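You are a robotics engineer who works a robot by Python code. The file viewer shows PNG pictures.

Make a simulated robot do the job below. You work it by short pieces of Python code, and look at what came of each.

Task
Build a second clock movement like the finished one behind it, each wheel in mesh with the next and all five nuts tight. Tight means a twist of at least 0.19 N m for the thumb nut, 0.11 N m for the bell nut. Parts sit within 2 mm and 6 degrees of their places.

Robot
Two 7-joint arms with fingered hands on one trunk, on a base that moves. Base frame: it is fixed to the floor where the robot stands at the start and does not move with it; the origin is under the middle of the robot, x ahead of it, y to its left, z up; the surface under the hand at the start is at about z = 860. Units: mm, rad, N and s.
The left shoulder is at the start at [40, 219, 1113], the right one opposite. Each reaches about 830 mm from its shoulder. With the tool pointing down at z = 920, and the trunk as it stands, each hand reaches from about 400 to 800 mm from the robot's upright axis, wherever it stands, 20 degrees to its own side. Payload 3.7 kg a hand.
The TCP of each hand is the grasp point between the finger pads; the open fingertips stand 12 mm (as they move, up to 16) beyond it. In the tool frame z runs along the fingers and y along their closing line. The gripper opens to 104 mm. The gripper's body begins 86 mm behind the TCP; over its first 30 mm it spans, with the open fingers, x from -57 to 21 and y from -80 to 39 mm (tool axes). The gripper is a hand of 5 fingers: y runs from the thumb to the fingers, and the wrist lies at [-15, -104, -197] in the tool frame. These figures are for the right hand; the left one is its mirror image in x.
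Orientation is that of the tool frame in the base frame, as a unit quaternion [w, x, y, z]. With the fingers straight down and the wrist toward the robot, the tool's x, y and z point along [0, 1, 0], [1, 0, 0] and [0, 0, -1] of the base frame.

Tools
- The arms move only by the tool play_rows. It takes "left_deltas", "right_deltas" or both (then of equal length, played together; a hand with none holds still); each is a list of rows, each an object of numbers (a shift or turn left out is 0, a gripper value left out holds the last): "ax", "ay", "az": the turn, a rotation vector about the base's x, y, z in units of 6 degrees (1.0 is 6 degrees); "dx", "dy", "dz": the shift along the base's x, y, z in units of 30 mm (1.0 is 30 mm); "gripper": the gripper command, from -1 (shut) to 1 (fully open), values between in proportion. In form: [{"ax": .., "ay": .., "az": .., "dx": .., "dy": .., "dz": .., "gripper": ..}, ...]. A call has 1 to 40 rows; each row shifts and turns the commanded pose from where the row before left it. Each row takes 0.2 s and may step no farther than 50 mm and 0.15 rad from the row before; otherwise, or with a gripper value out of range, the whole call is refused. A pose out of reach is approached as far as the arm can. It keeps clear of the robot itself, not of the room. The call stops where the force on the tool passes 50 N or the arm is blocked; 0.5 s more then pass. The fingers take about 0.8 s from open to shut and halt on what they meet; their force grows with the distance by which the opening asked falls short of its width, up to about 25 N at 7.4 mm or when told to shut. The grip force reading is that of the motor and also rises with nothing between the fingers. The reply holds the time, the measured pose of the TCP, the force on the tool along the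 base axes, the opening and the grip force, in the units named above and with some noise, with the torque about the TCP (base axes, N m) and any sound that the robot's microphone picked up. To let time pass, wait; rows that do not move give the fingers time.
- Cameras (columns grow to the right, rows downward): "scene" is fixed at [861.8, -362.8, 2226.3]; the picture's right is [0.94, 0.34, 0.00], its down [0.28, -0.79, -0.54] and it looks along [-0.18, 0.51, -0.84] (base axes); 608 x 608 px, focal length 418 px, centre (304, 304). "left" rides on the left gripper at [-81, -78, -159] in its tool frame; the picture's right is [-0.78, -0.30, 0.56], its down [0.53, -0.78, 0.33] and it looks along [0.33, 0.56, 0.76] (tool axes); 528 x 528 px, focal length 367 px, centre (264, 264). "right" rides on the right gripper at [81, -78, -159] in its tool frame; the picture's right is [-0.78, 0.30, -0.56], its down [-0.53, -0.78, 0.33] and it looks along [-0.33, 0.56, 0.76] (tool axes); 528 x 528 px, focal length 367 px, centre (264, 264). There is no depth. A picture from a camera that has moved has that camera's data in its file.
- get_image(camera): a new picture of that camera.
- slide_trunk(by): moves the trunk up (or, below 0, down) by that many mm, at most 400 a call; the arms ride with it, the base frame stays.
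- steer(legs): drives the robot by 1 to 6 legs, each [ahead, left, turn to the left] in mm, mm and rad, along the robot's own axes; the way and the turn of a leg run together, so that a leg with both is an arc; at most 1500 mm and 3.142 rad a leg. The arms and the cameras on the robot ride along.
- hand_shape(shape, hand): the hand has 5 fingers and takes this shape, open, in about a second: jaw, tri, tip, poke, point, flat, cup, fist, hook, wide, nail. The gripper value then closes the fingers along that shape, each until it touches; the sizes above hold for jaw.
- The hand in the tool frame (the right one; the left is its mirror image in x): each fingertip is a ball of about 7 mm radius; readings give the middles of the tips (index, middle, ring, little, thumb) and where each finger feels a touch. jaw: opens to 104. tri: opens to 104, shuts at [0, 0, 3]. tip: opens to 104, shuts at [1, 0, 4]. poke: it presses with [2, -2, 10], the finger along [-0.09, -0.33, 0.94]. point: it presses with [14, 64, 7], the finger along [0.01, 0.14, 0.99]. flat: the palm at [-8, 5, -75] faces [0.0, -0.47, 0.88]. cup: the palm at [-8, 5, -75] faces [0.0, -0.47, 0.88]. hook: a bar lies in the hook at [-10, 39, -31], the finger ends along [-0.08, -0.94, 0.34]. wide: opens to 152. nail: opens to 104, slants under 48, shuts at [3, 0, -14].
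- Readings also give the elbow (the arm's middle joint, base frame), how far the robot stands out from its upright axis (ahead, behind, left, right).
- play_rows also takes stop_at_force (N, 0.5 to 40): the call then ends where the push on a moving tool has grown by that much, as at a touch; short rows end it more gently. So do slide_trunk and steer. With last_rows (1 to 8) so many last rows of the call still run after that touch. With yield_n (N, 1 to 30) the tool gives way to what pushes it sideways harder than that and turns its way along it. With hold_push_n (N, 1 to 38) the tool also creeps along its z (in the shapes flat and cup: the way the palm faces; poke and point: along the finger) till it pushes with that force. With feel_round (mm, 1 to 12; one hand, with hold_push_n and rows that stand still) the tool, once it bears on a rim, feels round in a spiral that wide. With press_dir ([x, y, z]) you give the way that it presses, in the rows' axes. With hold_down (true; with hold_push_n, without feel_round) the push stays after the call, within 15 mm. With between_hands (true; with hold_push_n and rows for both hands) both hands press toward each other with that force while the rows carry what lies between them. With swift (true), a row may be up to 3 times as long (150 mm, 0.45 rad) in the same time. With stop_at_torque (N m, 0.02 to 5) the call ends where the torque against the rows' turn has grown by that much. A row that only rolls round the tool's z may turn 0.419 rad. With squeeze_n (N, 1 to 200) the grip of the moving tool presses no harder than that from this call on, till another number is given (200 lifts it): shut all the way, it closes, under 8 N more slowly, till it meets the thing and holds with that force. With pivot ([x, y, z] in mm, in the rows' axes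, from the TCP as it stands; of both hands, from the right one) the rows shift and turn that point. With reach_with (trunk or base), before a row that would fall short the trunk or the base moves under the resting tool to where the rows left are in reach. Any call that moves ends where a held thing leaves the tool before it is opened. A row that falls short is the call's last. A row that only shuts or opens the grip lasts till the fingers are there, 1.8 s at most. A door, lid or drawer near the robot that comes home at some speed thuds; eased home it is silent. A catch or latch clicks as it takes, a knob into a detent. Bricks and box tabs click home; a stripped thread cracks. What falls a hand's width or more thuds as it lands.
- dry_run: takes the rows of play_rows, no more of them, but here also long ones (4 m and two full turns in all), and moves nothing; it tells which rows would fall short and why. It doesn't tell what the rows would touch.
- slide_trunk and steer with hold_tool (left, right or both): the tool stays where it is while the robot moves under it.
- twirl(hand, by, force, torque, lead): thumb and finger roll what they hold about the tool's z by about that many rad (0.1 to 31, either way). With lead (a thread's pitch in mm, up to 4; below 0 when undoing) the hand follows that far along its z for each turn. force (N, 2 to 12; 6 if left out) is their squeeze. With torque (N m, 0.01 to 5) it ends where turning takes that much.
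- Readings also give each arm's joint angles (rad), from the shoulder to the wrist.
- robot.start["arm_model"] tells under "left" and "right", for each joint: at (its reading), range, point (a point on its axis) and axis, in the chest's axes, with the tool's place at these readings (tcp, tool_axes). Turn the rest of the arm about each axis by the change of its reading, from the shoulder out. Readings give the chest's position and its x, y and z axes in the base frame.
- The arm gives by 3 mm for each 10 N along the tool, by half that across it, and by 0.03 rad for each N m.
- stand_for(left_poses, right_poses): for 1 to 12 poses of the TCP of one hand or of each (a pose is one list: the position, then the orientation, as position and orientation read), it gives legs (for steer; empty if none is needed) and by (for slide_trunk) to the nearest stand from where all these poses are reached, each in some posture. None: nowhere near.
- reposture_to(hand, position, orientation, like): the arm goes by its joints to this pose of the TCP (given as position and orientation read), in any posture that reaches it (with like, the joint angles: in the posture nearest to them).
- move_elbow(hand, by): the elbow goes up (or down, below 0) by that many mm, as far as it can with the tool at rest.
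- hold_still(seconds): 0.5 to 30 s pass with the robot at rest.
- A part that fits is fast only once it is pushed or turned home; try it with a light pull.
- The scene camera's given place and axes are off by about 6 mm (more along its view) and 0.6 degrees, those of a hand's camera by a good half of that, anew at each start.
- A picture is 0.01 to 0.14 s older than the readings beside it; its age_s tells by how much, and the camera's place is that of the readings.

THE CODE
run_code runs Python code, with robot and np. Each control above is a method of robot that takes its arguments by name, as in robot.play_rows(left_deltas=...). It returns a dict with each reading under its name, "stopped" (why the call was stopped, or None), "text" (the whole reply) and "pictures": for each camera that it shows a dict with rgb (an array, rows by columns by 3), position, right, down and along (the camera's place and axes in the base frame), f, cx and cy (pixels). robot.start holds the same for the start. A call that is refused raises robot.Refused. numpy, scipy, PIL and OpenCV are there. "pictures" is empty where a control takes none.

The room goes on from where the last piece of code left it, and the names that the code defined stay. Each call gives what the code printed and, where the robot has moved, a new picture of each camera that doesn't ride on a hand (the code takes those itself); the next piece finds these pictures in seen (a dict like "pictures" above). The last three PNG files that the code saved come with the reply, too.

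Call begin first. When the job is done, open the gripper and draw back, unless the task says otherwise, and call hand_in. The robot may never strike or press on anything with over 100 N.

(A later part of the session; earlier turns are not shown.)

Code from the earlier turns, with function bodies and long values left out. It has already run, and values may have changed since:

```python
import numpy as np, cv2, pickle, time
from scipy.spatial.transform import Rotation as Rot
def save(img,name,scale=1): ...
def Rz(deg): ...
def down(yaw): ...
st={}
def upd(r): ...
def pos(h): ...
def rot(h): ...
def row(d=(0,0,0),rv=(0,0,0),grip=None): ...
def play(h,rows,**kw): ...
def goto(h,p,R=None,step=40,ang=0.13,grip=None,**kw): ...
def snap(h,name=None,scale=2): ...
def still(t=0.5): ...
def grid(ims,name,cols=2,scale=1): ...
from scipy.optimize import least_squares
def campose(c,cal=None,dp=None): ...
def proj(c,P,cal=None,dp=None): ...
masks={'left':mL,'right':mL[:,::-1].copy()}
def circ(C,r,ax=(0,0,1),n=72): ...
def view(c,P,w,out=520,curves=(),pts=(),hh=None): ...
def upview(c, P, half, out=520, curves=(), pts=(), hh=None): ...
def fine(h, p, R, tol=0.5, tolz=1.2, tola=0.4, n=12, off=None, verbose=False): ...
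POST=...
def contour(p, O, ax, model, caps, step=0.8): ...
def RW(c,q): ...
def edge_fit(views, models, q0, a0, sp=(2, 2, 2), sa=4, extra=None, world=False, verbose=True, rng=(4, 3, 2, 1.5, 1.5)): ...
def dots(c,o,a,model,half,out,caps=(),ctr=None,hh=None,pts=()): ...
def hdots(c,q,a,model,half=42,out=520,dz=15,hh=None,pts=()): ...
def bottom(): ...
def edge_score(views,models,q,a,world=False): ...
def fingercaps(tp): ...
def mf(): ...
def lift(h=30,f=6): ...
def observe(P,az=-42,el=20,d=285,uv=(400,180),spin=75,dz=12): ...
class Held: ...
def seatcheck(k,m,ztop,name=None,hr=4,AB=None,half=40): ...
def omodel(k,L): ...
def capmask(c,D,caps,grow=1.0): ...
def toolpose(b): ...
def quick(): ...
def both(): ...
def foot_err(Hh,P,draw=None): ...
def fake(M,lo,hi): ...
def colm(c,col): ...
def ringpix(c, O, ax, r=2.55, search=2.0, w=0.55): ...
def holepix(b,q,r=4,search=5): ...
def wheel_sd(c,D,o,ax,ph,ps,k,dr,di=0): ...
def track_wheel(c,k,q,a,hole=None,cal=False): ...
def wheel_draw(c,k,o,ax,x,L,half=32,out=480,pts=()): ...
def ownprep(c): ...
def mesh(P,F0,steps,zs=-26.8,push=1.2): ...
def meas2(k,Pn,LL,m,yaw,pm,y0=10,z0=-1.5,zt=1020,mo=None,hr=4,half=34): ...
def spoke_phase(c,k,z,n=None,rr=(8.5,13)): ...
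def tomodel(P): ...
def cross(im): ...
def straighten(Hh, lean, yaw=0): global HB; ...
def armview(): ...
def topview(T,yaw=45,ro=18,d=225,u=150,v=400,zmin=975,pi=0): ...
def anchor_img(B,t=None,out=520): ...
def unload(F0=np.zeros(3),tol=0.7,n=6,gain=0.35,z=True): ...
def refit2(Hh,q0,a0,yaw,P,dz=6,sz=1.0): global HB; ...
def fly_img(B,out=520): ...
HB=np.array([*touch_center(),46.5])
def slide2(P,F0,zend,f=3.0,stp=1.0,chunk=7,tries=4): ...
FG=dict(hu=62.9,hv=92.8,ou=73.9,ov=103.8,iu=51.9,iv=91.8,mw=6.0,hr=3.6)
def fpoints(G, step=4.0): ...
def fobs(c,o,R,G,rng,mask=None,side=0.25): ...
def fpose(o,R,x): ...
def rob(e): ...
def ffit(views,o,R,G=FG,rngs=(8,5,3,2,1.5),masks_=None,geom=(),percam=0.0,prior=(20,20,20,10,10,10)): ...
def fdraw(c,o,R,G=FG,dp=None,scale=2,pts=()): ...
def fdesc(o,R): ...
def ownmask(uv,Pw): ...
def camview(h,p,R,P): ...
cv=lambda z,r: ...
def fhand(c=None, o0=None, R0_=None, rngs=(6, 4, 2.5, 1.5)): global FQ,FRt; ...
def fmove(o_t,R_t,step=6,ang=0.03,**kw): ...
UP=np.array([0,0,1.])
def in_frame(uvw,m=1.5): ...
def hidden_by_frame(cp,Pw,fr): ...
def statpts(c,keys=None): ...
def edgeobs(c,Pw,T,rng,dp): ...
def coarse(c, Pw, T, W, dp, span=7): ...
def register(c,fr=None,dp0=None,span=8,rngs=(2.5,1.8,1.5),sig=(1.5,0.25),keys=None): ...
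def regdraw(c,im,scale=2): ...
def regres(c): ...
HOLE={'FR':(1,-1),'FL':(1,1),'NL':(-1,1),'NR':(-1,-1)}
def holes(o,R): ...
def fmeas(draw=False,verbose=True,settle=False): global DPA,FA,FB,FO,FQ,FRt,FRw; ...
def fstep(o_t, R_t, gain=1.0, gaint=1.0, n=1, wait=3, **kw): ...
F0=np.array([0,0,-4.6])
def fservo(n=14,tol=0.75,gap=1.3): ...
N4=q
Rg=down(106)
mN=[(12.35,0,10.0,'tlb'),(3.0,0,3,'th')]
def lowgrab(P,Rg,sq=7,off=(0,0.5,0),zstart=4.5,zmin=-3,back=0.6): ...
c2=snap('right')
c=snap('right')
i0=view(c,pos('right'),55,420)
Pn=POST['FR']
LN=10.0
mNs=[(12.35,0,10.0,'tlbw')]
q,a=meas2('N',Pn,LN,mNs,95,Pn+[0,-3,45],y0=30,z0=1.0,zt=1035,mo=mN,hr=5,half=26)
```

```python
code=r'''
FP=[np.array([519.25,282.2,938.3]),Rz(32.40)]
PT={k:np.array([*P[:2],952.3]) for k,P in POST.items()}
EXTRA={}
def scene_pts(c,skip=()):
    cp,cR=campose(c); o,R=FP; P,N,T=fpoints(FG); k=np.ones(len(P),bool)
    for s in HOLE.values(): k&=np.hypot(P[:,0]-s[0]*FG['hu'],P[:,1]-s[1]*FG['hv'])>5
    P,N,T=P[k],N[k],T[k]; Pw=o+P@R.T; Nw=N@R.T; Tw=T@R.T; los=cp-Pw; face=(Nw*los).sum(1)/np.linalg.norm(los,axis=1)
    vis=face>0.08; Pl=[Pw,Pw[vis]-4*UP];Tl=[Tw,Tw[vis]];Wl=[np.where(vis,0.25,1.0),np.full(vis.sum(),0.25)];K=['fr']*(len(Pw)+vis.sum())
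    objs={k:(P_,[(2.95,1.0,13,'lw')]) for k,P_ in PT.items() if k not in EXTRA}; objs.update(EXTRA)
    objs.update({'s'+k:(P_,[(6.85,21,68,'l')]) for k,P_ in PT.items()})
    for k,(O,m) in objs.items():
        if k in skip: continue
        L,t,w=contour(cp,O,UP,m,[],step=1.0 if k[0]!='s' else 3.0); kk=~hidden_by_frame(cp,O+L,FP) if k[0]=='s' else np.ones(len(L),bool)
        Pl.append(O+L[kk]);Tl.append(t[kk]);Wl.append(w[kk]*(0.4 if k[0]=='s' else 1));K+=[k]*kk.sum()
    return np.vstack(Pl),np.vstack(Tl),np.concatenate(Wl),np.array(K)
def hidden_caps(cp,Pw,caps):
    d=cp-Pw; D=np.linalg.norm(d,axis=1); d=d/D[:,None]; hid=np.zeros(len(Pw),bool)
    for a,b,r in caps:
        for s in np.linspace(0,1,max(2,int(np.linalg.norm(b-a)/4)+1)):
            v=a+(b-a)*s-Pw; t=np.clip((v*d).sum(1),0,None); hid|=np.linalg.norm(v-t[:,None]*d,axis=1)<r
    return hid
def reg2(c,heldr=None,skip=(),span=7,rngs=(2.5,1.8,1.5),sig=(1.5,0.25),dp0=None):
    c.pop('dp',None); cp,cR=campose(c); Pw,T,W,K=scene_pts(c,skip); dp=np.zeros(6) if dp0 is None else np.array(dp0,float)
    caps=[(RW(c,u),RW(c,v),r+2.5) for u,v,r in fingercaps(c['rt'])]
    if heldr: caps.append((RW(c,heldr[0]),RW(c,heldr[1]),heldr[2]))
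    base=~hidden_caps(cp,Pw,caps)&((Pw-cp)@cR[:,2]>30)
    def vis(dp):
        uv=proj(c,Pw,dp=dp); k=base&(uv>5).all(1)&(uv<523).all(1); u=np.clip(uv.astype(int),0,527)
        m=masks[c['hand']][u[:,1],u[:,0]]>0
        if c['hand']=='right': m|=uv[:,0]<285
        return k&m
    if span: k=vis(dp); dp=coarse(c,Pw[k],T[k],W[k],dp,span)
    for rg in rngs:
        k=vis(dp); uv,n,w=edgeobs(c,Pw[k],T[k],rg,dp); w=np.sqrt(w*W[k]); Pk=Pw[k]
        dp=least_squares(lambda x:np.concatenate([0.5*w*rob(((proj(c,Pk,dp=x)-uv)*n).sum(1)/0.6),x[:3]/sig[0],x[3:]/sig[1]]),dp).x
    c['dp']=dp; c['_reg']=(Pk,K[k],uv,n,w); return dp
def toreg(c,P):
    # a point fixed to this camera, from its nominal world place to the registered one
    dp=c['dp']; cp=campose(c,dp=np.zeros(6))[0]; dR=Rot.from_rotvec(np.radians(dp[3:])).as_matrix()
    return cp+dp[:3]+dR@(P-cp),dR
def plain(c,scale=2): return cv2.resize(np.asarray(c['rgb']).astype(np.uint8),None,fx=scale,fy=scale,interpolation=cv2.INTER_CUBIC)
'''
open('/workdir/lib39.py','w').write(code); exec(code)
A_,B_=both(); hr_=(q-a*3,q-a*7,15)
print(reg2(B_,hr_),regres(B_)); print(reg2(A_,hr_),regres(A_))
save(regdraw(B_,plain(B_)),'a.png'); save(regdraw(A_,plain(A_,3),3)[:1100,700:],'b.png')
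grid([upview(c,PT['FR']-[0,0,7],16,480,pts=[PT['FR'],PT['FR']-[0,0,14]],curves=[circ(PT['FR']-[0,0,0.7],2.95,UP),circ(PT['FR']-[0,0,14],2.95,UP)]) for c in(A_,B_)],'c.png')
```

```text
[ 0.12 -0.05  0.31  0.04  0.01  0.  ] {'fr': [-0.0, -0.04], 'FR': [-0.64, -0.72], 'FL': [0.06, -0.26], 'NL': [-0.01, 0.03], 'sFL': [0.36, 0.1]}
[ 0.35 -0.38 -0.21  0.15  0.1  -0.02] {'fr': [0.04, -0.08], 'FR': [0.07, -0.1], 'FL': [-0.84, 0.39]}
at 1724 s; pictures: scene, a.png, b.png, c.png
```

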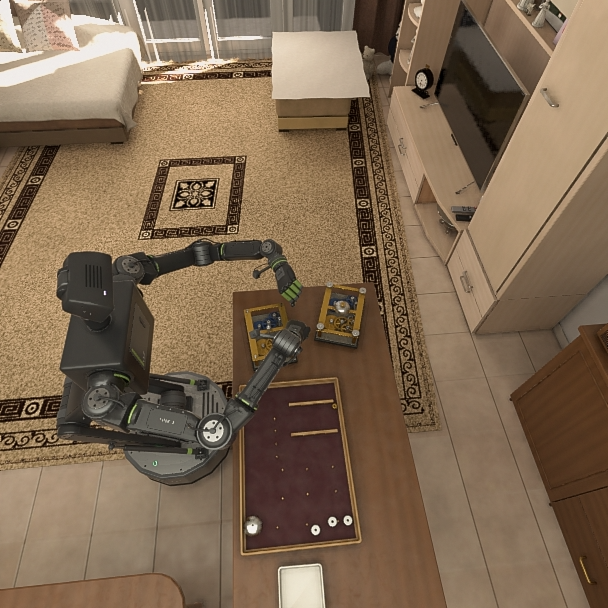

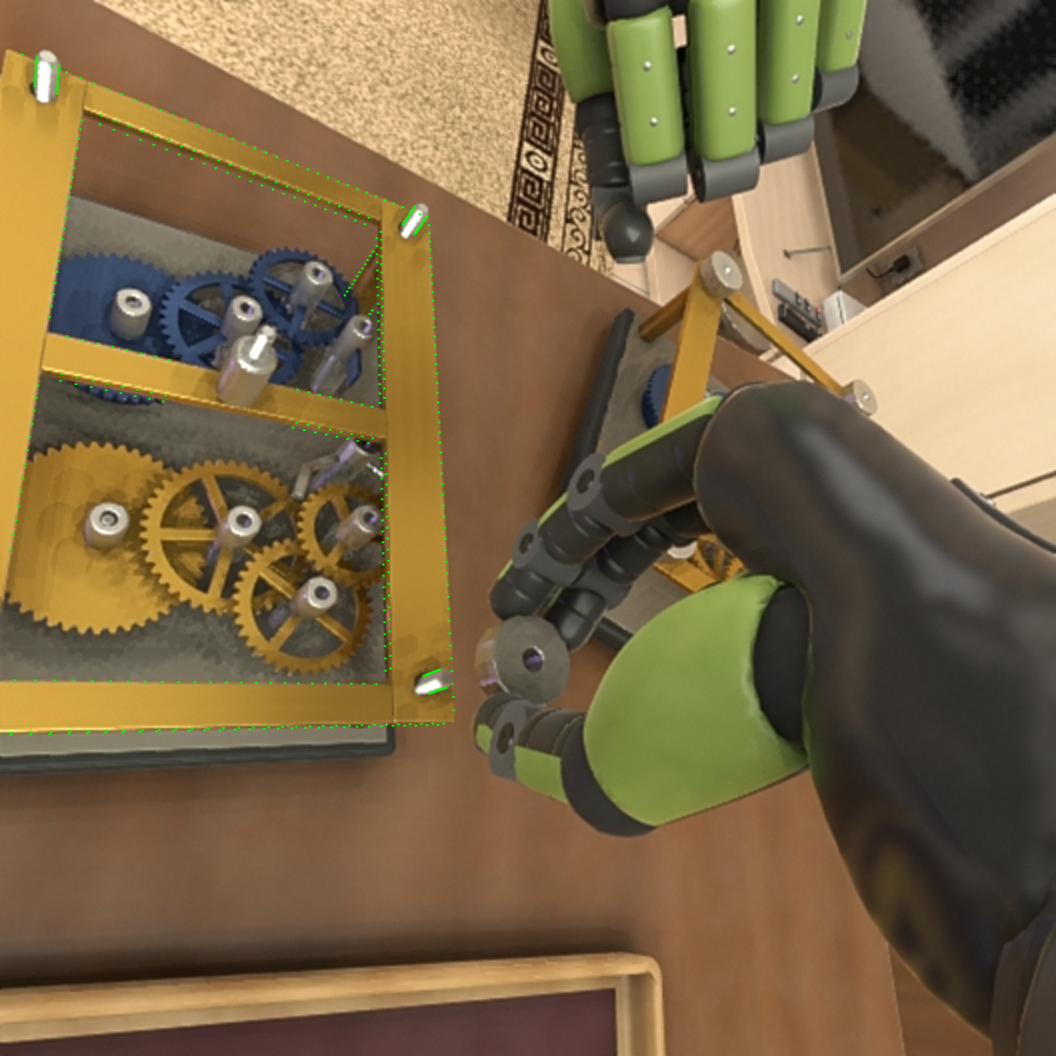

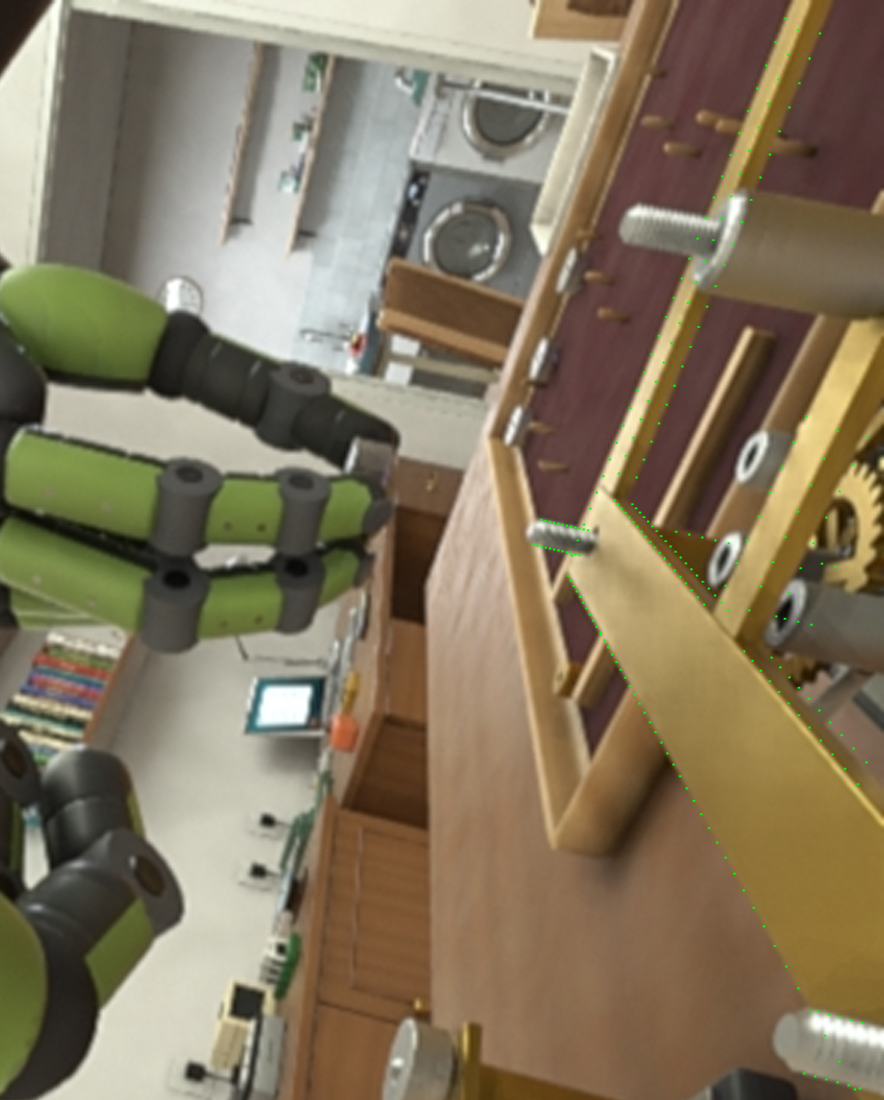

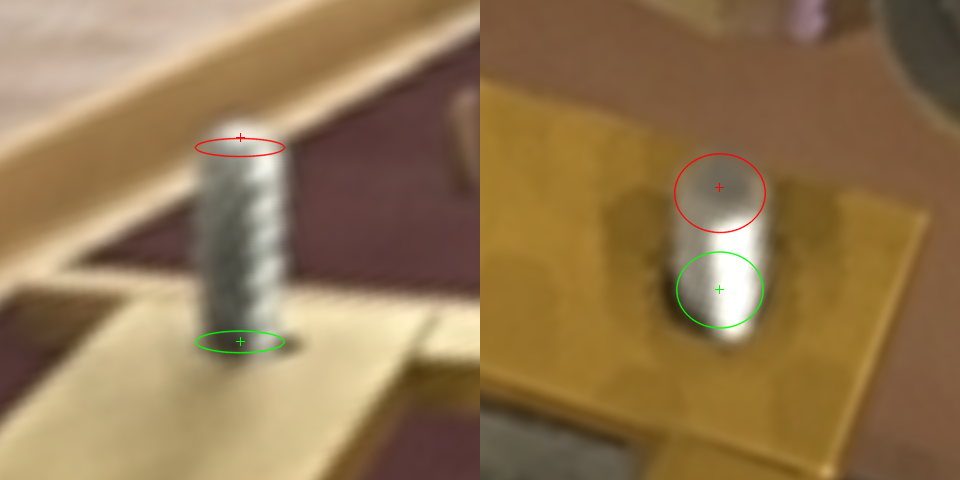

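```python
PT['FR']=PT['FR']+[-0.25,-0.3,0]
for k in PT: PT[k][2]=953.0
Pn=PT['FR']
goto('right',Pn+[0,0,24],down(70),step=8,ang=0.1); A_,B_=both(); reg2(B_,hr_); reg2(A_,hr_)
def regtool(A,B):
    p,dR=toreg(B,B['rp']); R=dR@B['rR']
    for c in(A,B): c['rp'],c['rR']=p,R
regtool(A_,B_)
O=RW(B_,q); ax=B_['rR']@a
cv=lambda:[circ(O,11.6,ax),circ(O-ax*0.7,12.3,ax),circ(O-ax*10,12.3,ax),circ(O,3.1,ax)]
grid([upview(A_,O-[0,0,9],22,700,curves=cv()),upview(B_,O-[0,0,9],22,700,curves=cv()),upview(A_,O-[0,0,9],22,700),upview(B_,O-[0,0,9],22,700)],'a.png')
```

```text
at 1725 s; pictures: scene, a.png
```

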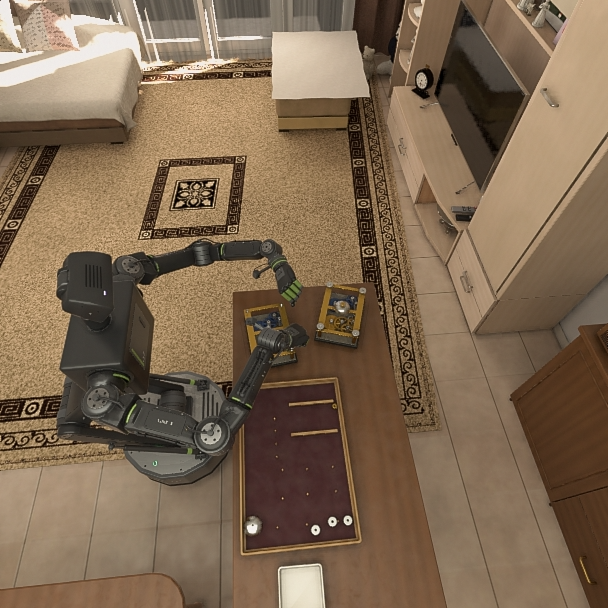

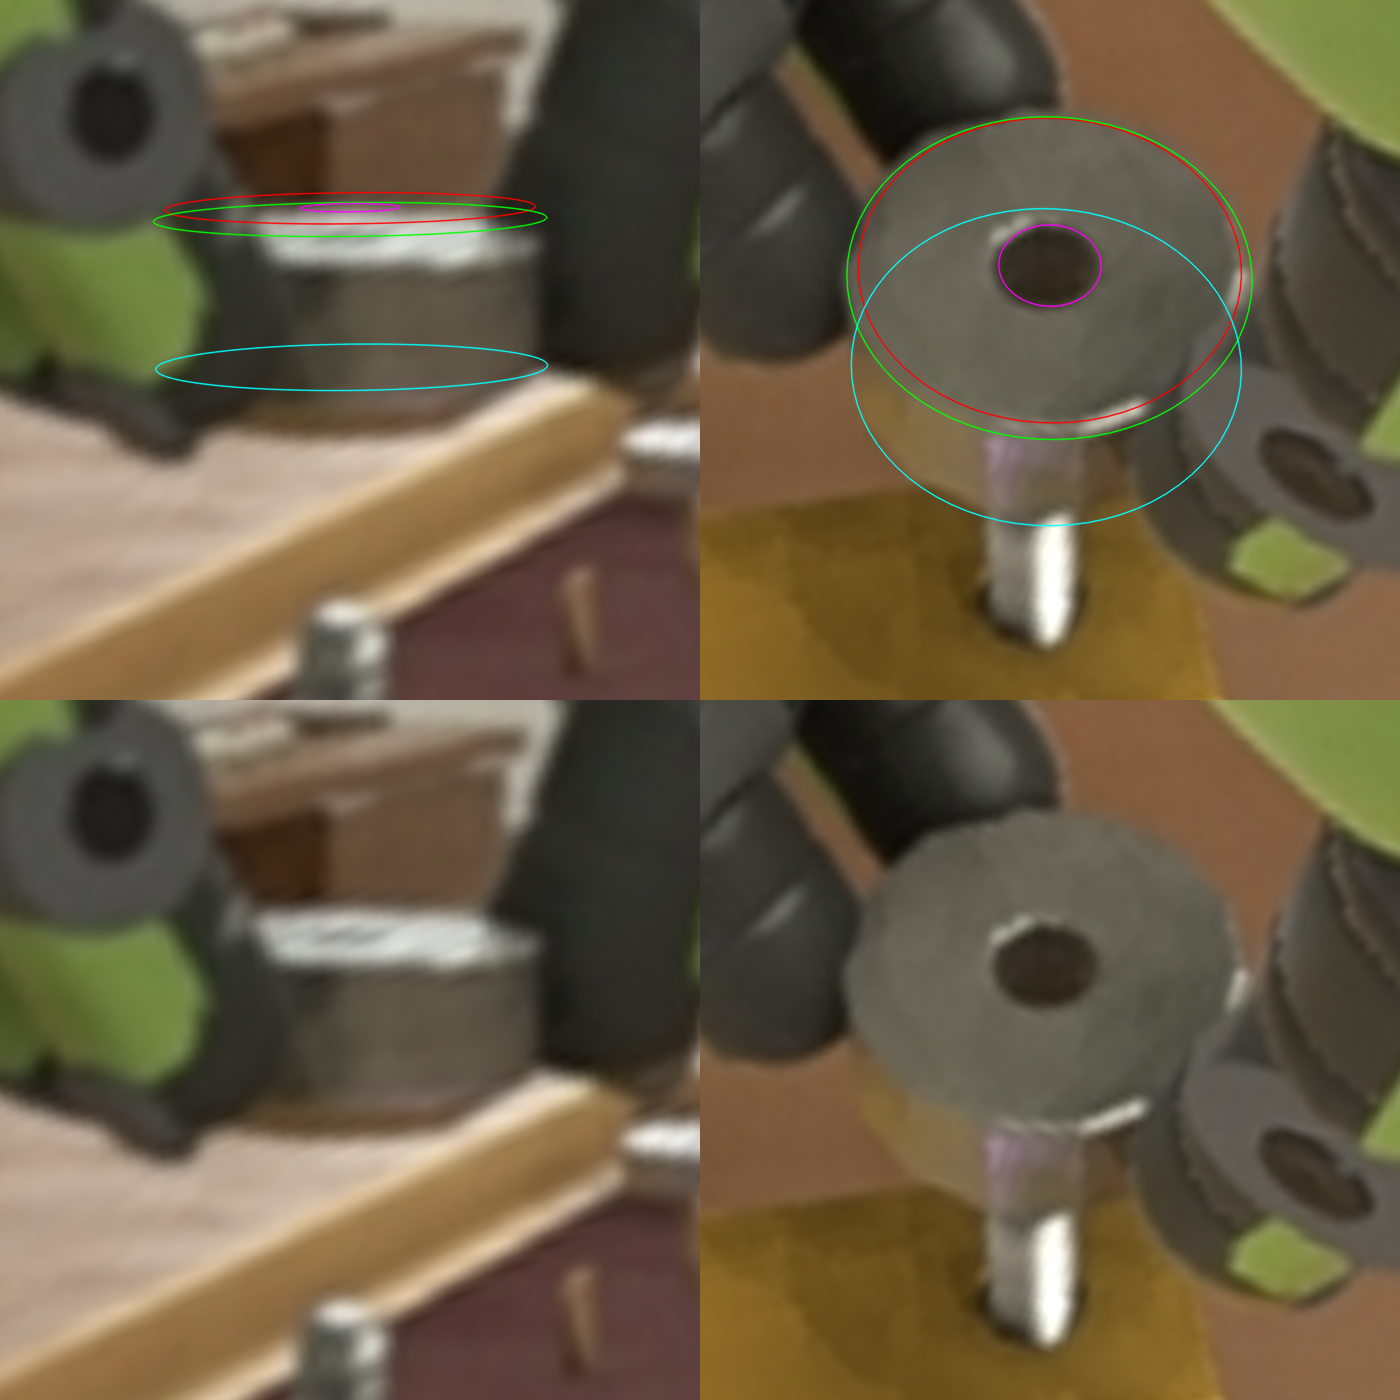

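```python
code=r'''
def alongray(B,q,dz):
    v=B['rR'].T@(RW(B,q)-campose(B)[0]); return q+v/v[2]*dz
def nfit(A,B,N,multi=False):
    starts=[alongray(B,N.q,d) for d in ((-1.5,0,1.5,3) if multi else (0,))]; R_=[]
    for s in starts:
        q,a=edge_fit([A,B],[N.ml,N.mo],s,N.a,sp=(1.5,1.5,1.5 if multi else 0.6),sa=2.5,verbose=False,rng=(3,2,1.5,1.5)); R_.append((edge_score([A,B],[N.ml,N.mo],q,a) if multi else 0,q,a))
        if multi: print(round(R_[-1][0],3),q,np.degrees(a[:2]))
    return max(R_,key=lambda r:r[0])[1:]
def nmeas(N,P,multi=False,draw=None,settle=False,verbose=True):
    global HB
    if settle: still()
    A,B=quick(); hr_=(N.q-N.a*3,N.q-N.a*(N.L-3),N.r+2.5); reg2(B,hr_); reg2(A,hr_,span=5); p0=B['rp']; regtool(A,B)
    N.q,N.a=nfit(A,B,N,multi); HB=N.q-N.a*N.L; foot=RW(B,HB); ax=B['rR']@N.a; N.A,N.B,N.ax,N.e=A,B,ax,foot-P
    if verbose: print('foot',foot-P,'lean',np.degrees(ax[:2]),'q',N.q,'F',mf()-F0,'dp',(B['rp']-p0).round(1))
    if draw: grid([hdots(A,N.q,N.a,N.ml,N.half,620,N.L,pts=[P]),hdots(B,N.q,N.a,N.mo,N.half,620,N.L,pts=[P])],draw)
    return foot-P,ax
def mknut(q,a,r=12.4,L=10.0,rb=3.05,half=24):
    N=Held(); N.__dict__.update(q=np.array(q,float),a=np.array(a,float),r=r,L=L,half=half,ml=[(r,0,L,'tlbw')],mo=[(r,0,L,'tlb'),(rb,0,1,'th')]); return N
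'''
open('/workdir/lib40.py','w').write(code); exec(code)
Nn=mknut(alongray(B_,q,1.5),[0,0,-1]); still(); F0=mf(); _=nmeas(Nn,Pn,True,'a.png')
```

```text
1.151 [-0.63 -0.16  0.64] [-1.68 -0.87]
1.185 [-0.89  0.08  1.44] [1.16 0.83]
1.184 [-0.91  0.11  1.46] [1.23 0.9 ]
0.937 [-2.45  1.67  4.17] [ 0.52 -1.36]
foot [ 1.44 -0.88 13.52] lean [-1.03  1.38] q [-0.89  0.08  1.44] F [0. 0. 0.] dp [-0.2  0.2  0.2]
at 1726 s; pictures: scene, a.png
```

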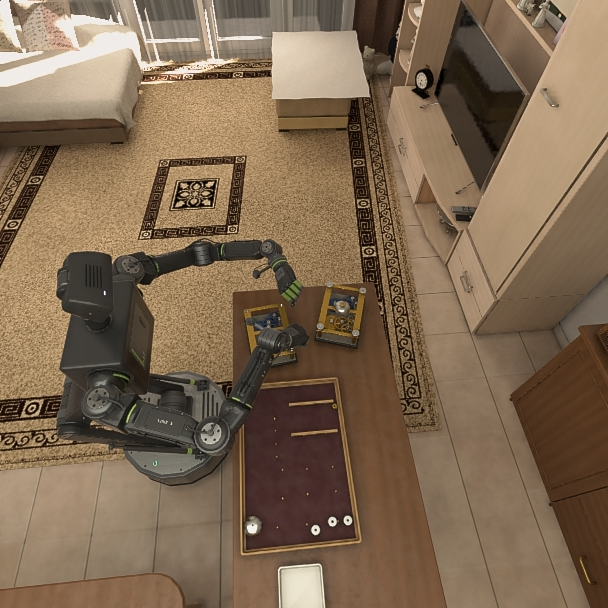

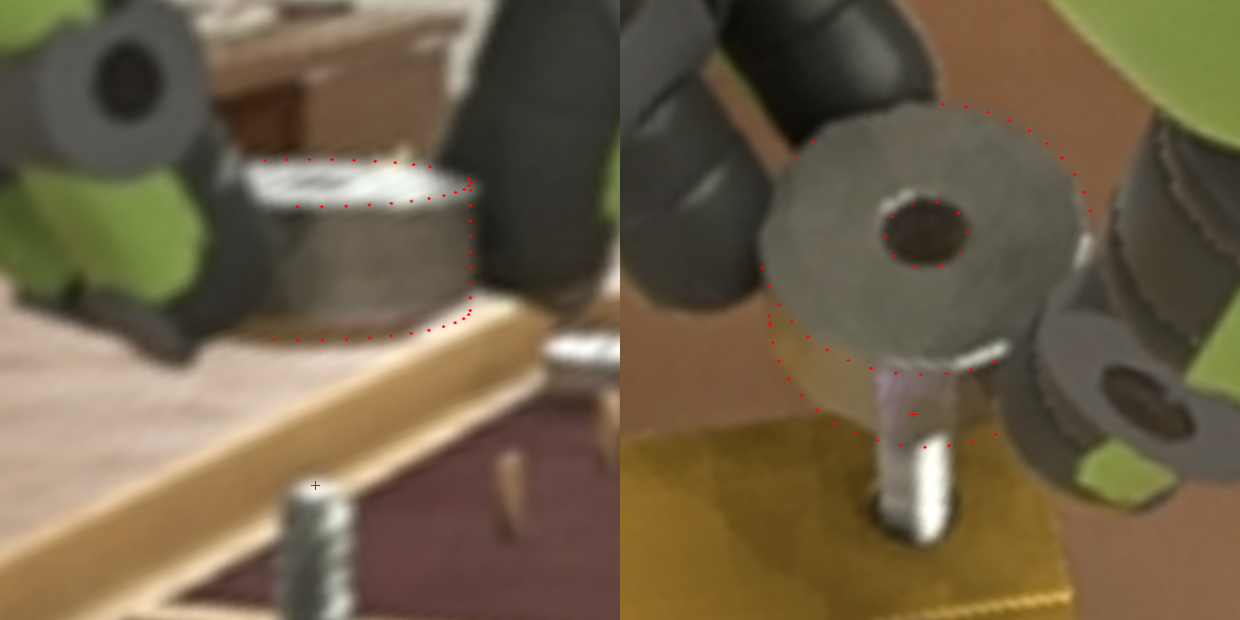

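```python
code=r'''
def nstep(d,w=(0,0,0),n=1,wait=3,**kw):
    w=np.asarray(w,float); d=np.asarray(d,float)-np.cross(w,rot('right')@HB)
    return play('right',[row(d/n,w/n)]*n+[row()]*wait,**kw)
def nservo(N,P,gap=1.0,tol=0.4,n=14):
    la=np.zeros(2)
    for i in range(n):
        e,ax=nmeas(N,P); la=ax[:2] if i==0 else 0.5*la+0.5*ax[:2]
        if np.linalg.norm(e[:2])>8: return False
        if np.linalg.norm(e[:2])<tol and e[2]<gap+0.9: return True
        w=np.zeros(3)
        if np.degrees(np.linalg.norm(la))>1.3: w=np.cross([*la,1],UP)*0.7; la=la*0.3
        g=0.9 if np.linalg.norm(e[:2])>2 else 0.65; dz=(gap-e[2])*(0.8 if e[2]>gap+2 else 0.6)
        nstep([*(-g*e[:2]),dz],w,n=1 if abs(dz)<3 else 3,stop_at_force=3)
    return False
def ndown(N,P,f=1.5,zmin=-6,n=14,stp=0.7):
    e=N.e
    for i in range(n):
        F=mf()-F0; cor=-0.5*e[:2] if e[2]>-1.0 else np.clip(0.3*F[:2],-.5,.5)
        nstep([*cor,-stp]); e,ax=nmeas(N,P)
        if (mf()-F0)[2]>f or e[2]<zmin: break
    return e
'''
open('/workdir/lib41.py','w').write(code); exec(code)
nstep([-1.4,0.9,-3],[0,0,np.radians(12)],n=3)
if nservo(Nn,Pn): ndown(Nn,Pn)
_=nmeas(Nn,Pn,draw='a.png')
```

```text
foot [-1.4   0.43 12.54] lean [0.95 1.34] q [-0.07 -0.23  0.34] F [-0.14 -0.03  0.54] dp [ 0.  -2.   1.4]
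foot [-0.76 -0.47  1.33] lean [ 0.64 -0.69] q [-0.72  0.13  0.82] F [0.12 0.01 0.33] dp [1.5 1.3 0.9]
foot [-0.89 -0.3   1.39] lean [ 0.38 -1.14] q [-0.68  0.06  0.81] F [ 0.17 -0.05  0.77] dp [1.5 1.4 1. ]
foot [-0.02 -0.27  0.88] lean [ 0.94 -0.77] q [-0.42 -0.22  0.64] F [-0.28 -0.07  0.47] dp [ 0.3 -1.   0.9]
foot [-0.24  0.32  0.21] lean [ 1.49 -0.9 ] q [-0.58 -0.06  0.79] F [-0.3   0.28  0.05] dp [ 0.6 -0.5  0.7]
foot [-0.22  0.37  0.3 ] lean [ 1.09 -1.3 ] q [-0.54 -0.13  0.75] F [ 0.36 -0.02  0.2 ] dp [ 0.6 -0.5  0.8]
foot [-0.13 -0.05 -0.39] lean [ 1.29 -1.  ] q [-0.37 -0.33  0.36] F [ 0.1  -0.24  0.38] dp [ 0.3 -0.4  1.7]
foot [ 0.08 -0.44 -0.61] lean [ 1.48 -1.21] q [-0.26 -0.06  0.42] F [-0.28  1.01  0.74] dp [-0.5 -0.2  0.4]
foot [ 0.34 -0.37 -1.63] lean [ 1.5  -1.14] q [-0.66 -0.09  0.57] F [-0.55  0.37  0.13] dp [-0.7  1.5  0.9]
foot [ 0.24 -0.17 -2.2 ] lean [ 0.99 -1.26] q [-0.56 -0.1   0.58] F [-0.33 -0.5  -0.01] dp [-0.4 -0.7  0.9]
foot [-0.07  0.47 -2.9 ] lean [ 1.09 -1.07] q [-0.51 -0.07  0.56] F [-0.41  0.47  0.23] dp [ 0.9 -0.9  1.5]
foot [-0.06  0.71 -4.44] lean [ 1.17 -0.29] q [-0.76  0.09  0.74] F [ 0.35 -0.26  0.51] dp [ 1.6 -0.6  1.5]
foot [-0.16  0.76 -4.97] lean [ 1.13 -1.09] q [-0.53 -0.04  0.61] F [0.18 0.21 0.6 ] dp [ 0.  -0.4  1.3]
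foot [ 0.01  0.64 -4.91] lean [ 1.15 -1.41] q [-0.55 -0.05  0.66] F [-0.01 -0.06  0.58] dp [ 0.  -0.4  1.3]
foot [ 0.16  0.28 -5.51] lean [ 0.76 -1.33] q [-0.6   0.03  0.75] F [-0.3   0.2   0.31] dp [ 0.4 -0.7  0.3]
foot [ 0.37 -0.08 -6.27] lean [ 0.95 -0.5 ] q [-0.52 -0.1   0.56] F [ 0.01 -0.2   0.51] dp [-0.4  0.1  0.7]
foot [ 0.36 -0.07 -6.27] lean [ 1.02 -0.38] q [-0.54 -0.05  0.6 ] F [ 0.01 -0.2   0.51] dp [-0.5  0.1  0.8]
at 1741 s; pictures: scene, a.png
```

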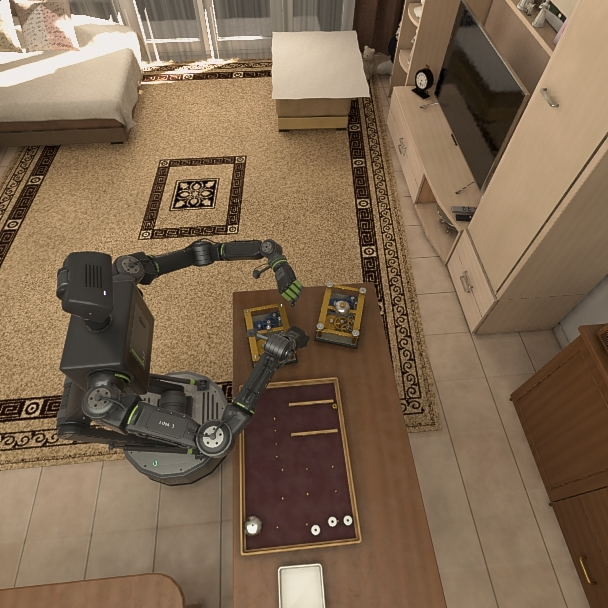

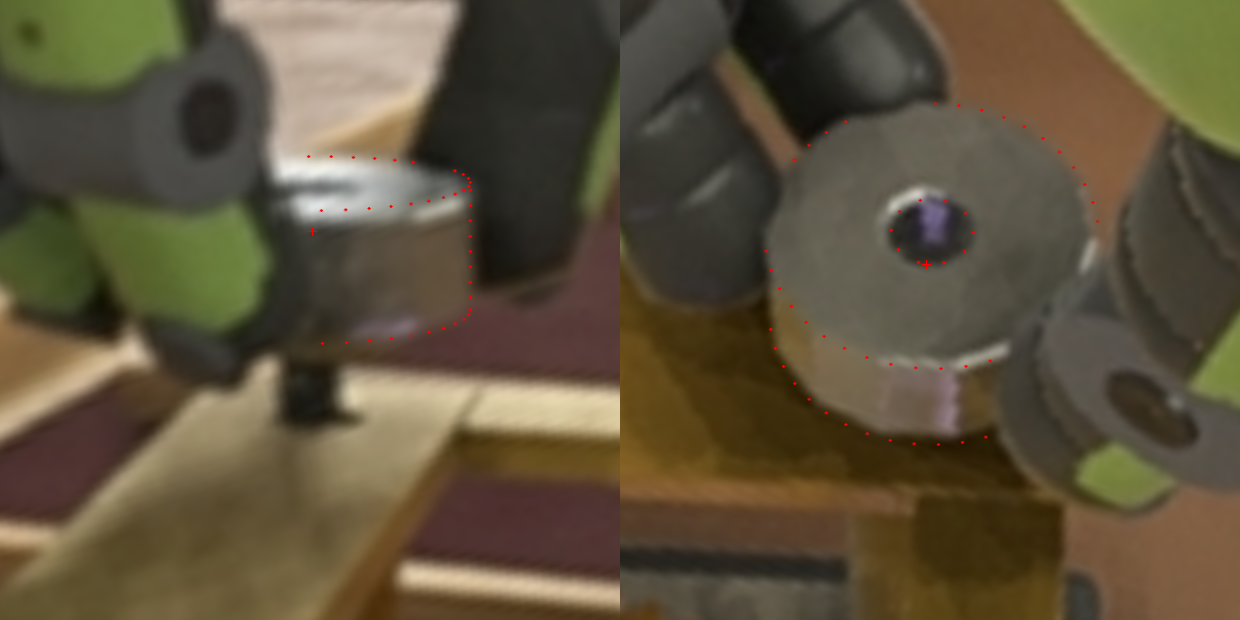

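```python
ndown(Nn,Pn,f=2.0,zmin=-13.5)
_=nmeas(Nn,Pn,draw='a.png'); print(st['text'])
```

```text
foot [ 0.2  -0.09 -7.83] lean [-1.39  0.1 ] q [-0.42  0.03  0.93] F [0.2  0.24 0.45] dp [-1.  -1.5  0.4]
foot [ 0.48  0.07 -8.79] lean [-1.9   0.08] q [-0.4   0.02  1.37] F [-0.3  -0.63  0.27] dp [ 0.8 -1.2  0.5]
foot [ 0.52  0.06 -8.87] lean [-1.67  0.25] q [-0.64  0.06  1.37] F [-0.21 -1.16  1.02] dp [ 0.7 -1.3  0.6]
foot [ 0.59  0.1  -8.85] lean [-1.87  0.46] q [-0.66 -0.04  1.28] F [ 0.01 -1.69  1.22] dp [ 0.8 -1.2  0.6]
foot [ 0.45  0.05 -8.87] lean [-1.7   0.47] q [-0.75  0.03  0.59] F [ 1.61 -0.06  2.99] dp [ 0.  -0.4  0.6]
foot [ 0.43  0.05 -8.82] lean [-1.69  0.27] q [-0.75  0.05  0.58] F [ 1.61 -0.06  2.99] dp [-0.  -0.5  0.7]
time: 1745.9
left_position: [605.4, 378.6, 1021.9]
left_orientation: [0.223, 0.856, 0.183, 0.429]
left_ft_force: [0.8, 0.2, -0.2]
left_mean force: [-0.26, 0.09, -0.45]
left_ft_torque: [-0.03, -0.01, -0.03]
left_finger_gap: 0.0
left_finger_force: 0.0
left_shape: fist
left_fingertips: [[-4.9, -6.1, -57.6], [8.6, -6.3, -58.0], [25.2, -10.4, -62.8], [37.3, -8.8, -67.5], [-19.8, 17.8, -18.9]]
left_joint angles: [0.909, 0.651, -0.588, 1.401, 2.096, -0.939, -1.747]
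left_elbow: [154.5, 491.3, 977.6]
right_position: [622.0, 238.1, 953.7]
right_orientation: [0.003, 0.069, 0.998, 0.007]
right_ft_force: [1.8, -0.2, 2.3]
right_mean force: [1.66, -0.02, 2.3]
right_ft_torque: [0.01, -0.03, 0.0]
right_finger_gap: 18.5
right_finger_force: 6.8
right_shape: tri
right_fingertips: [[8.9, 14.0, 4.8], [-8.9, 14.5, 4.3], [-24.9, -5.0, -65.5], [-36.9, -5.6, -70.8], [0.7, -19.2, 2.2]]
right_touch: [[7.1, 8.9, 3.9], [-7.1, 9.7, 4.2], -, -, [1.1, -12.6, 2.5]]
right_joint angles: [1.517, 0.443, -1.41, 1.429, 1.489, -1.054, -0.007]
right_elbow: [545.8, -136.8, 1117.0]
right joints allow a turn about the tool's z of: [2.793, -1.222]
trunk travel left (down, up): [-362.0, 110.0]
robot x, y, heading: [100.0, 19.8, 0.451]
stands out: [628.0, 365.0, 462.0, 428.0]
chest position: [110.6, 4.6, 1128.5]
chest axes: [[0.9007, 0.4343, -0.0029], [-0.4342, 0.9006, 0.0174], [0.0102, -0.0144, 0.9998]]
at 1746 s; pictures: scene, a.png
```

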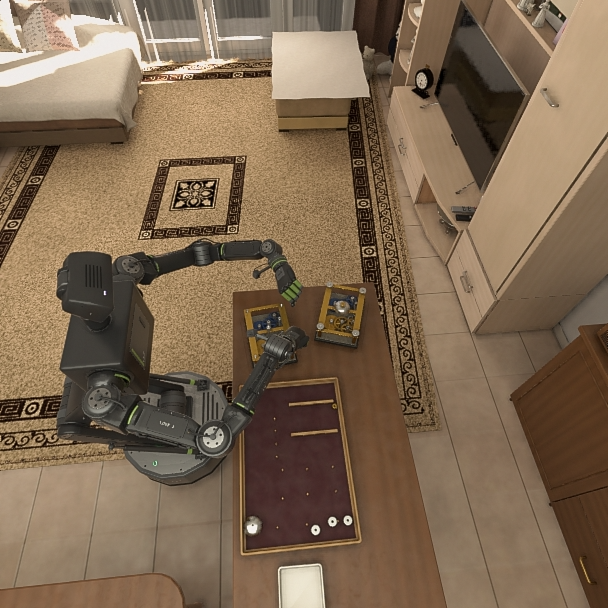

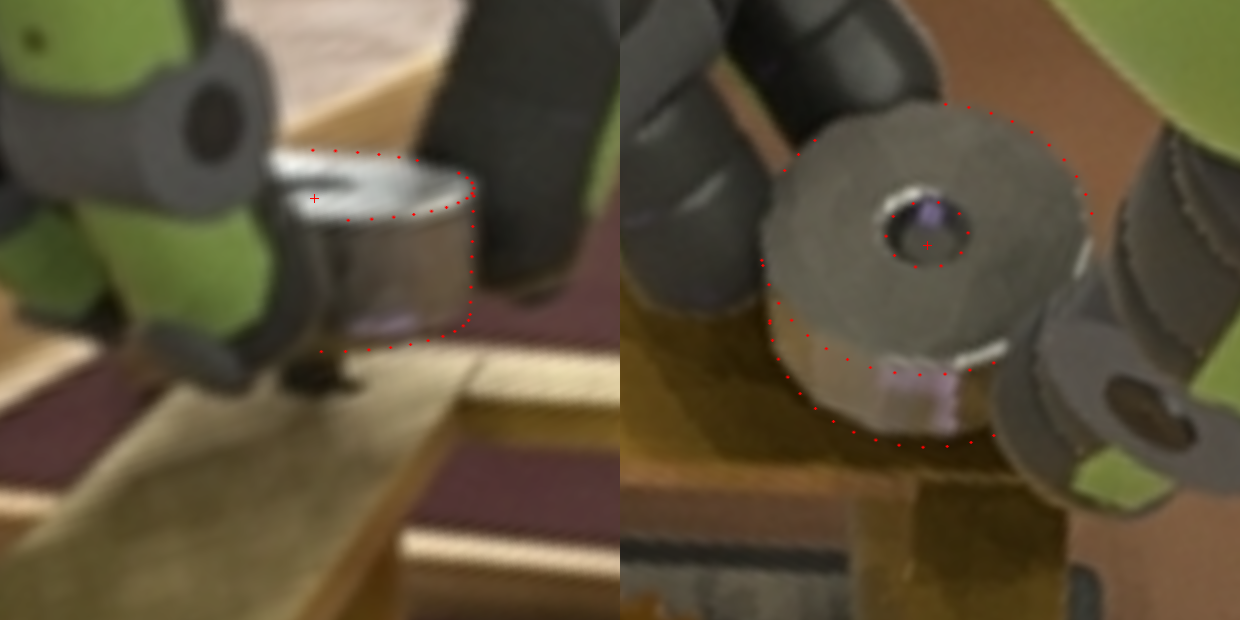

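```python
def tq(): return np.array(st['right_ft_torque'],float)
def yawof(h='right'):
    y=rot(h)[:,1]; return np.degrees(np.arctan2(y[1],y[0]))
for i in range(6):
    F=mf()-F0; dz=np.clip(0.25*(F[2]-2.0),-0.5,0.4); cor=np.clip(0.35*F[:2],-.8,.8)
    r=nstep([*cor,dz],[0,0,np.radians(-11.7)],n=4,stop_at_torque=0.1)
    if r['stopped']: still()
    print('yaw %.1f'%yawof(),tq(),end=' '); nmeas(Nn,Pn)
    if r['stopped']: break
_=nmeas(Nn,Pn,draw='a.png')
```

```text
yaw 70.2 [ 0.02 -0.04  0.05] foot [ 0.55 -0.17 -8.88] lean [-1.08  0.81] q [-0.91  0.26  0.7 ] F [ 0.5  -0.1   2.73] dp [ 0.3 -1.1  1.2]
yaw 58.7 [0.04 0.01 0.04] foot [ 0.9   0.23 -8.95] lean [-0.62  0.69] q [-0.48  0.4   0.84] F [0.55 2.15 2.33] dp [0.7 0.3 0.8]
yaw 46.8 [-0.03  0.02  0.04] foot [ 1.03  0.05 -9.08] lean [-0.32  0.79] q [-1.22  0.53  1.27] F [0.81 0.34 2.11] dp [-0.9 -1.6  0. ]
yaw 35.3 [ 0.   -0.02  0.02] foot [ 1.29 -0.05 -9.22] lean [-0.83  0.71] q [-1.27  0.1   1.18] F [ 1.09 -1.91  2.14] dp [ 0.3 -0.3  0.6]
yaw 23.5 [0.   0.   0.02] foot [ 1.12 -0.36 -9.23] lean [-0.39  0.82] q [-1.13  0.42  1.05] F [ 1.61 -1.43  2.67] dp [0.  0.9 0.9]
yaw 11.9 [0.   0.02 0.04] foot [ 1.12 -0.21 -9.25] lean [-0.57  0.59] q [-0.7   0.05  0.77] F [-0.89 -1.31  2.91] dp [ 0.6  0.4 -0.1]
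foot [ 1.11 -0.21 -9.21] lean [-0.68  0.7 ] q [-0.72  0.04  0.78] F [-0.89 -1.31  2.91] dp [ 0.6  0.4 -0. ]
at 1755 s; pictures: scene, a.png
```

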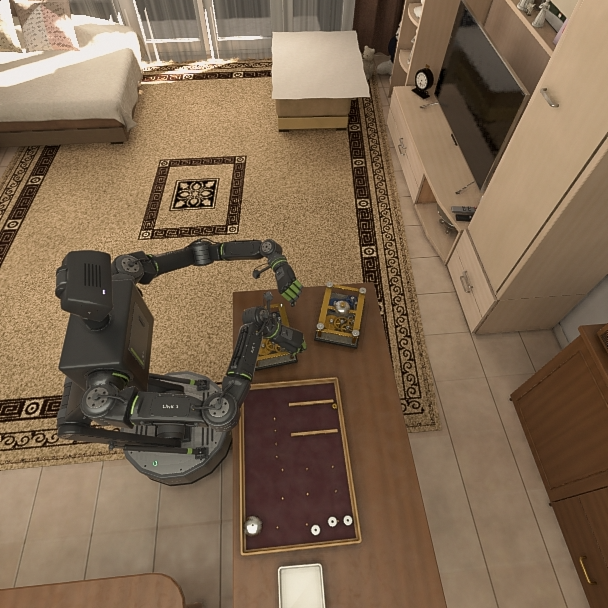

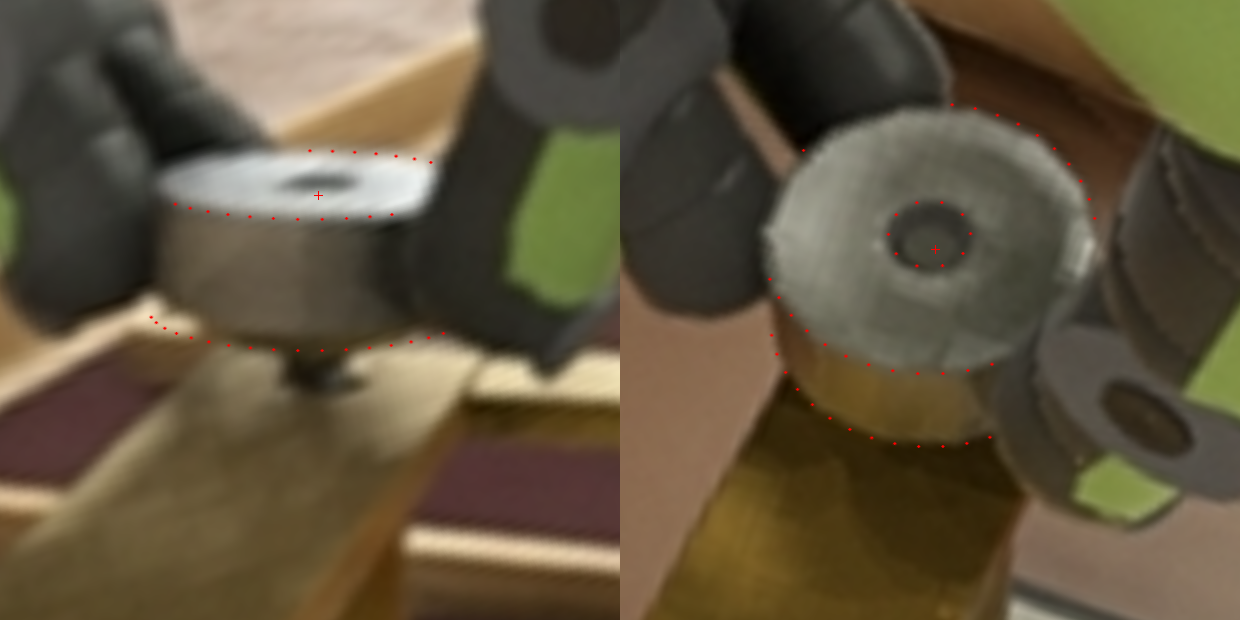

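```python
unload(F0)
play('right',[row(grip=-0.3),row()]); play('right',[row([0,0,5])]*4,stop_at_force=4); play('right',[row([0,0,10])]*2)
upd(robot.hand_shape(shape='tip',hand='right')); play('right',[row(grip=-0.33),row()]); print(st['right_fingertips'])
code=r'''
def nutpose(P,top0,r=12.4,L=10.0,rb=3.05,draw=None,key=None,settle=True):
    # the nut standing on its post, in the registered world
    if settle: still()
    A,B=quick(); O=np.array([P[0],P[1],top0]); qt=B['rR'].T@(O-B['rp']); hr_=(qt-B['rR'].T@UP*3,qt-B['rR'].T@UP*(L-3),r+2.5)
    reg2(B,hr_); reg2(A,hr_,span=5); p0=B['rp']; regtool(A,B); at=B['rR'].T@UP; ml=[(r,0,L,'tlbw')]; mo=[(r,0,L,'tlb'),(rb,0,1,'th')]; R_=[]
    for dz in(-2,0,2):
        q,a=edge_fit([A,B],[ml,mo],B['rR'].T@(O+[0,0,dz]-B['rp']),at,sp=(.7,.7,2),sa=0.3,verbose=False,rng=(3,2,1.5,1.5)); R_.append((edge_score([A,B],[ml,mo],q,a),q,a))
    s,q,a=max(R_,key=lambda t:t[0]); T=RW(B,q); print('nut top',T-[P[0],P[1],0],'score %.2f'%s,'in tool',q,'dp',(B['rp']-p0).round(1))
    if draw: grid([hdots(A,q,a,ml,26,620,L*.7),hdots(B,q,a,mo,26,620,L*.7)],draw)
    return T,q
'''
open('/workdir/lib42.py','w').write(code); exec(code)
Rg=down(11.4); goto('right',[Pn[0],Pn[1],972],Rg,step=8); fine('right',np.array([Pn[0],Pn[1],972])-Rg@[0.7,0,0],Rg,tol=0.7)
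T,qn=nutpose(Pn,953.7,draw='a.png')
```

```text
load [-0.28  0.32  0.03]
[[-0.2, 25.2, 4.4], [-9.1, -3.8, -47.5], [-24.4, -6.7, -54.1], [-36.5, -9.4, -62.6], [-0.4, -24.5, 2.8]]
goto off [ 0.66 -2.94 -1.2 ] 0.2602506701990413
nut top [  0.31  -0.09 953.82] score 1.17 in tool [-0.31  0.3  19.43] dp [0.5 1.3 1.5]
at 1769 s; pictures: scene, a.png
```

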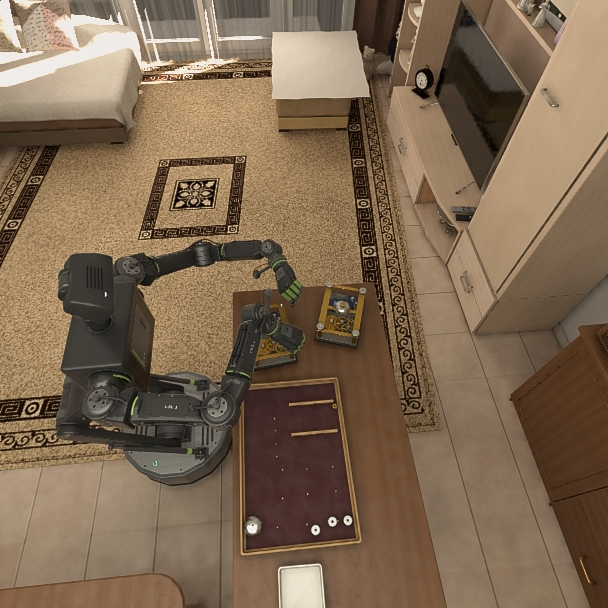

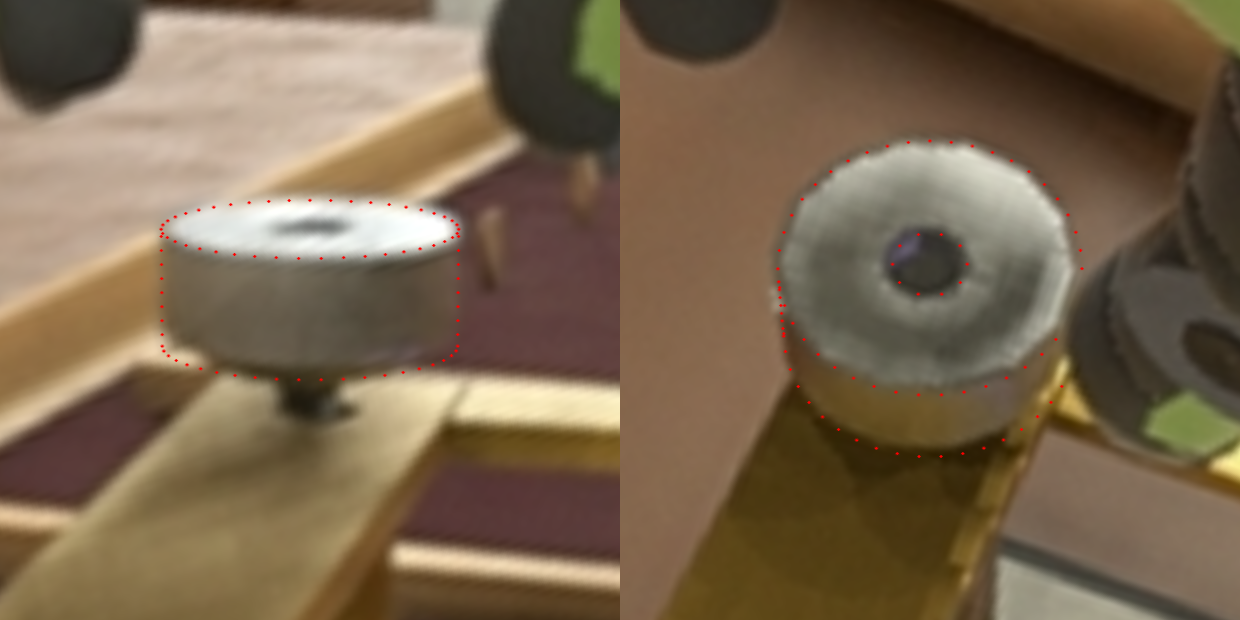

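```python
code=r'''
def centre_on(P,top,qz=0.0,tol=0.6,n=5,**kw):
    for i in range(n):
        T,q=nutpose(P,top,settle=(i==0),**kw); top=T[2]; d=rot('right')@(q-[0,0.3,qz])
        if np.linalg.norm(d[:2])<tol and abs(d[2])<0.7: break
        k=int(np.ceil(np.linalg.norm(d)/4)); g=1.0 if k>1 else 0.7
        r=play('right',[row(g*d/k)]*k+[row()]*3,stop_at_force=3)
    return top
'''
open('/workdir/lib43.py','w').write(code); exec(code)
top=centre_on(Pn,T[2]); p0=pos('right'); t0=st['time']
r=upd(robot.twirl(hand='right',by=6.28,force=6,torque=0.1,lead=1.25)); print(r['text'][:400]); print({k:v for k,v in r.items() if k not in('text','pictures') and not k.startswith('left')}); print(pos('right')-p0,st['time']-t0)
T,qn=nutpose(Pn,top-1.2,draw='a.png')
```

```text
nut top [  0.36  -0.09 953.79] score 1.18 in tool [-0.29  0.35 19.5 ] dp [0.5 1.3 1.5]
nut top [  0.7   -0.26 953.78] score 1.16 in tool [-1.57  1.6   0.36] dp [-0.3 -0.3  0.6]
nut top [  0.66  -0.18 953.8 ] score 1.16 in tool [-0.25  0.77 -0.26] dp [ 0.1 -0.4  0.8]
time: 1793.6
left_position: [605.4, 378.7, 1021.9]
left_orientation: [0.223, 0.856, 0.183, 0.429]
left_ft_force: [-0.4, -0.2, 0.8]
left_mean force: [0.05, 0.03, -0.03]
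left_ft_torque: [0.02, 0.03, -0.01]
left_finger_gap: 0.0
left_finger_force: 0.1
left_shape: fist
left_fingertips: [[-4.9, -6.1, -57.6], [8.6, -6.3, -58.0], [25.2, -10.4, -62.8], [37.3, -8.8, -67.5], [-19.8, 17.8, -18.9]]
left_joint 
{'stopped': None, 'time': 1793.6, 'right_position': [622.7, 237.2, 951.8], 'right_orientation': [0.001, 0.632, 0.775, 0.002], 'right_ft_force': [0.0, -0.2, 0.0], 'right_mean force': [0.25, 0.27, -0.12], 'right_ft_torque': [-0.01, -0.03, 0.02], 'right_finger_gap': 30.0, 'right_finger_force': 0.0, 'right_shape': 'tip', 'right_fingertips': [[6.5, 20.8, 4.9], [-7.7, -2.4, -51.0], [-25.2, -6.0, -58.7], [-36.5, -7.2, -65.0], [-5.8, -20.3, 3.1]], 'right_joint angles': [1.607, 0.241, -1.531, 1.515, 0.946, -1.595, 1.496], 'right_elbow': [536.9, -73.3, 1133.9], 'trunk travel left (down, up)': [-357.0, 114.0], 'robot x, y, heading': [100.0, 19.8, 0.451], 'stands out': [624.0, 369.0, 462.0, 355.0], 'chest position': [111.0, 5.4, 1121.6], 'chest axes': [[0.9008, 0.4343, -0.0028], [-0.4342, 0.9007, 0.017], [0.0099, -0.0141, 0.9999]], 'fingers rolled': 6.266, 'strokes': 9}
[ 1.3  0.7 -0.9] 21.199999999999818
nut top [  0.79  -0.14 952.47] score 1.21 in tool [-0.52  0.92  0.38] dp [-0.4 -0.1  0.2]
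at 1794 s; pictures: scene, a.png
```

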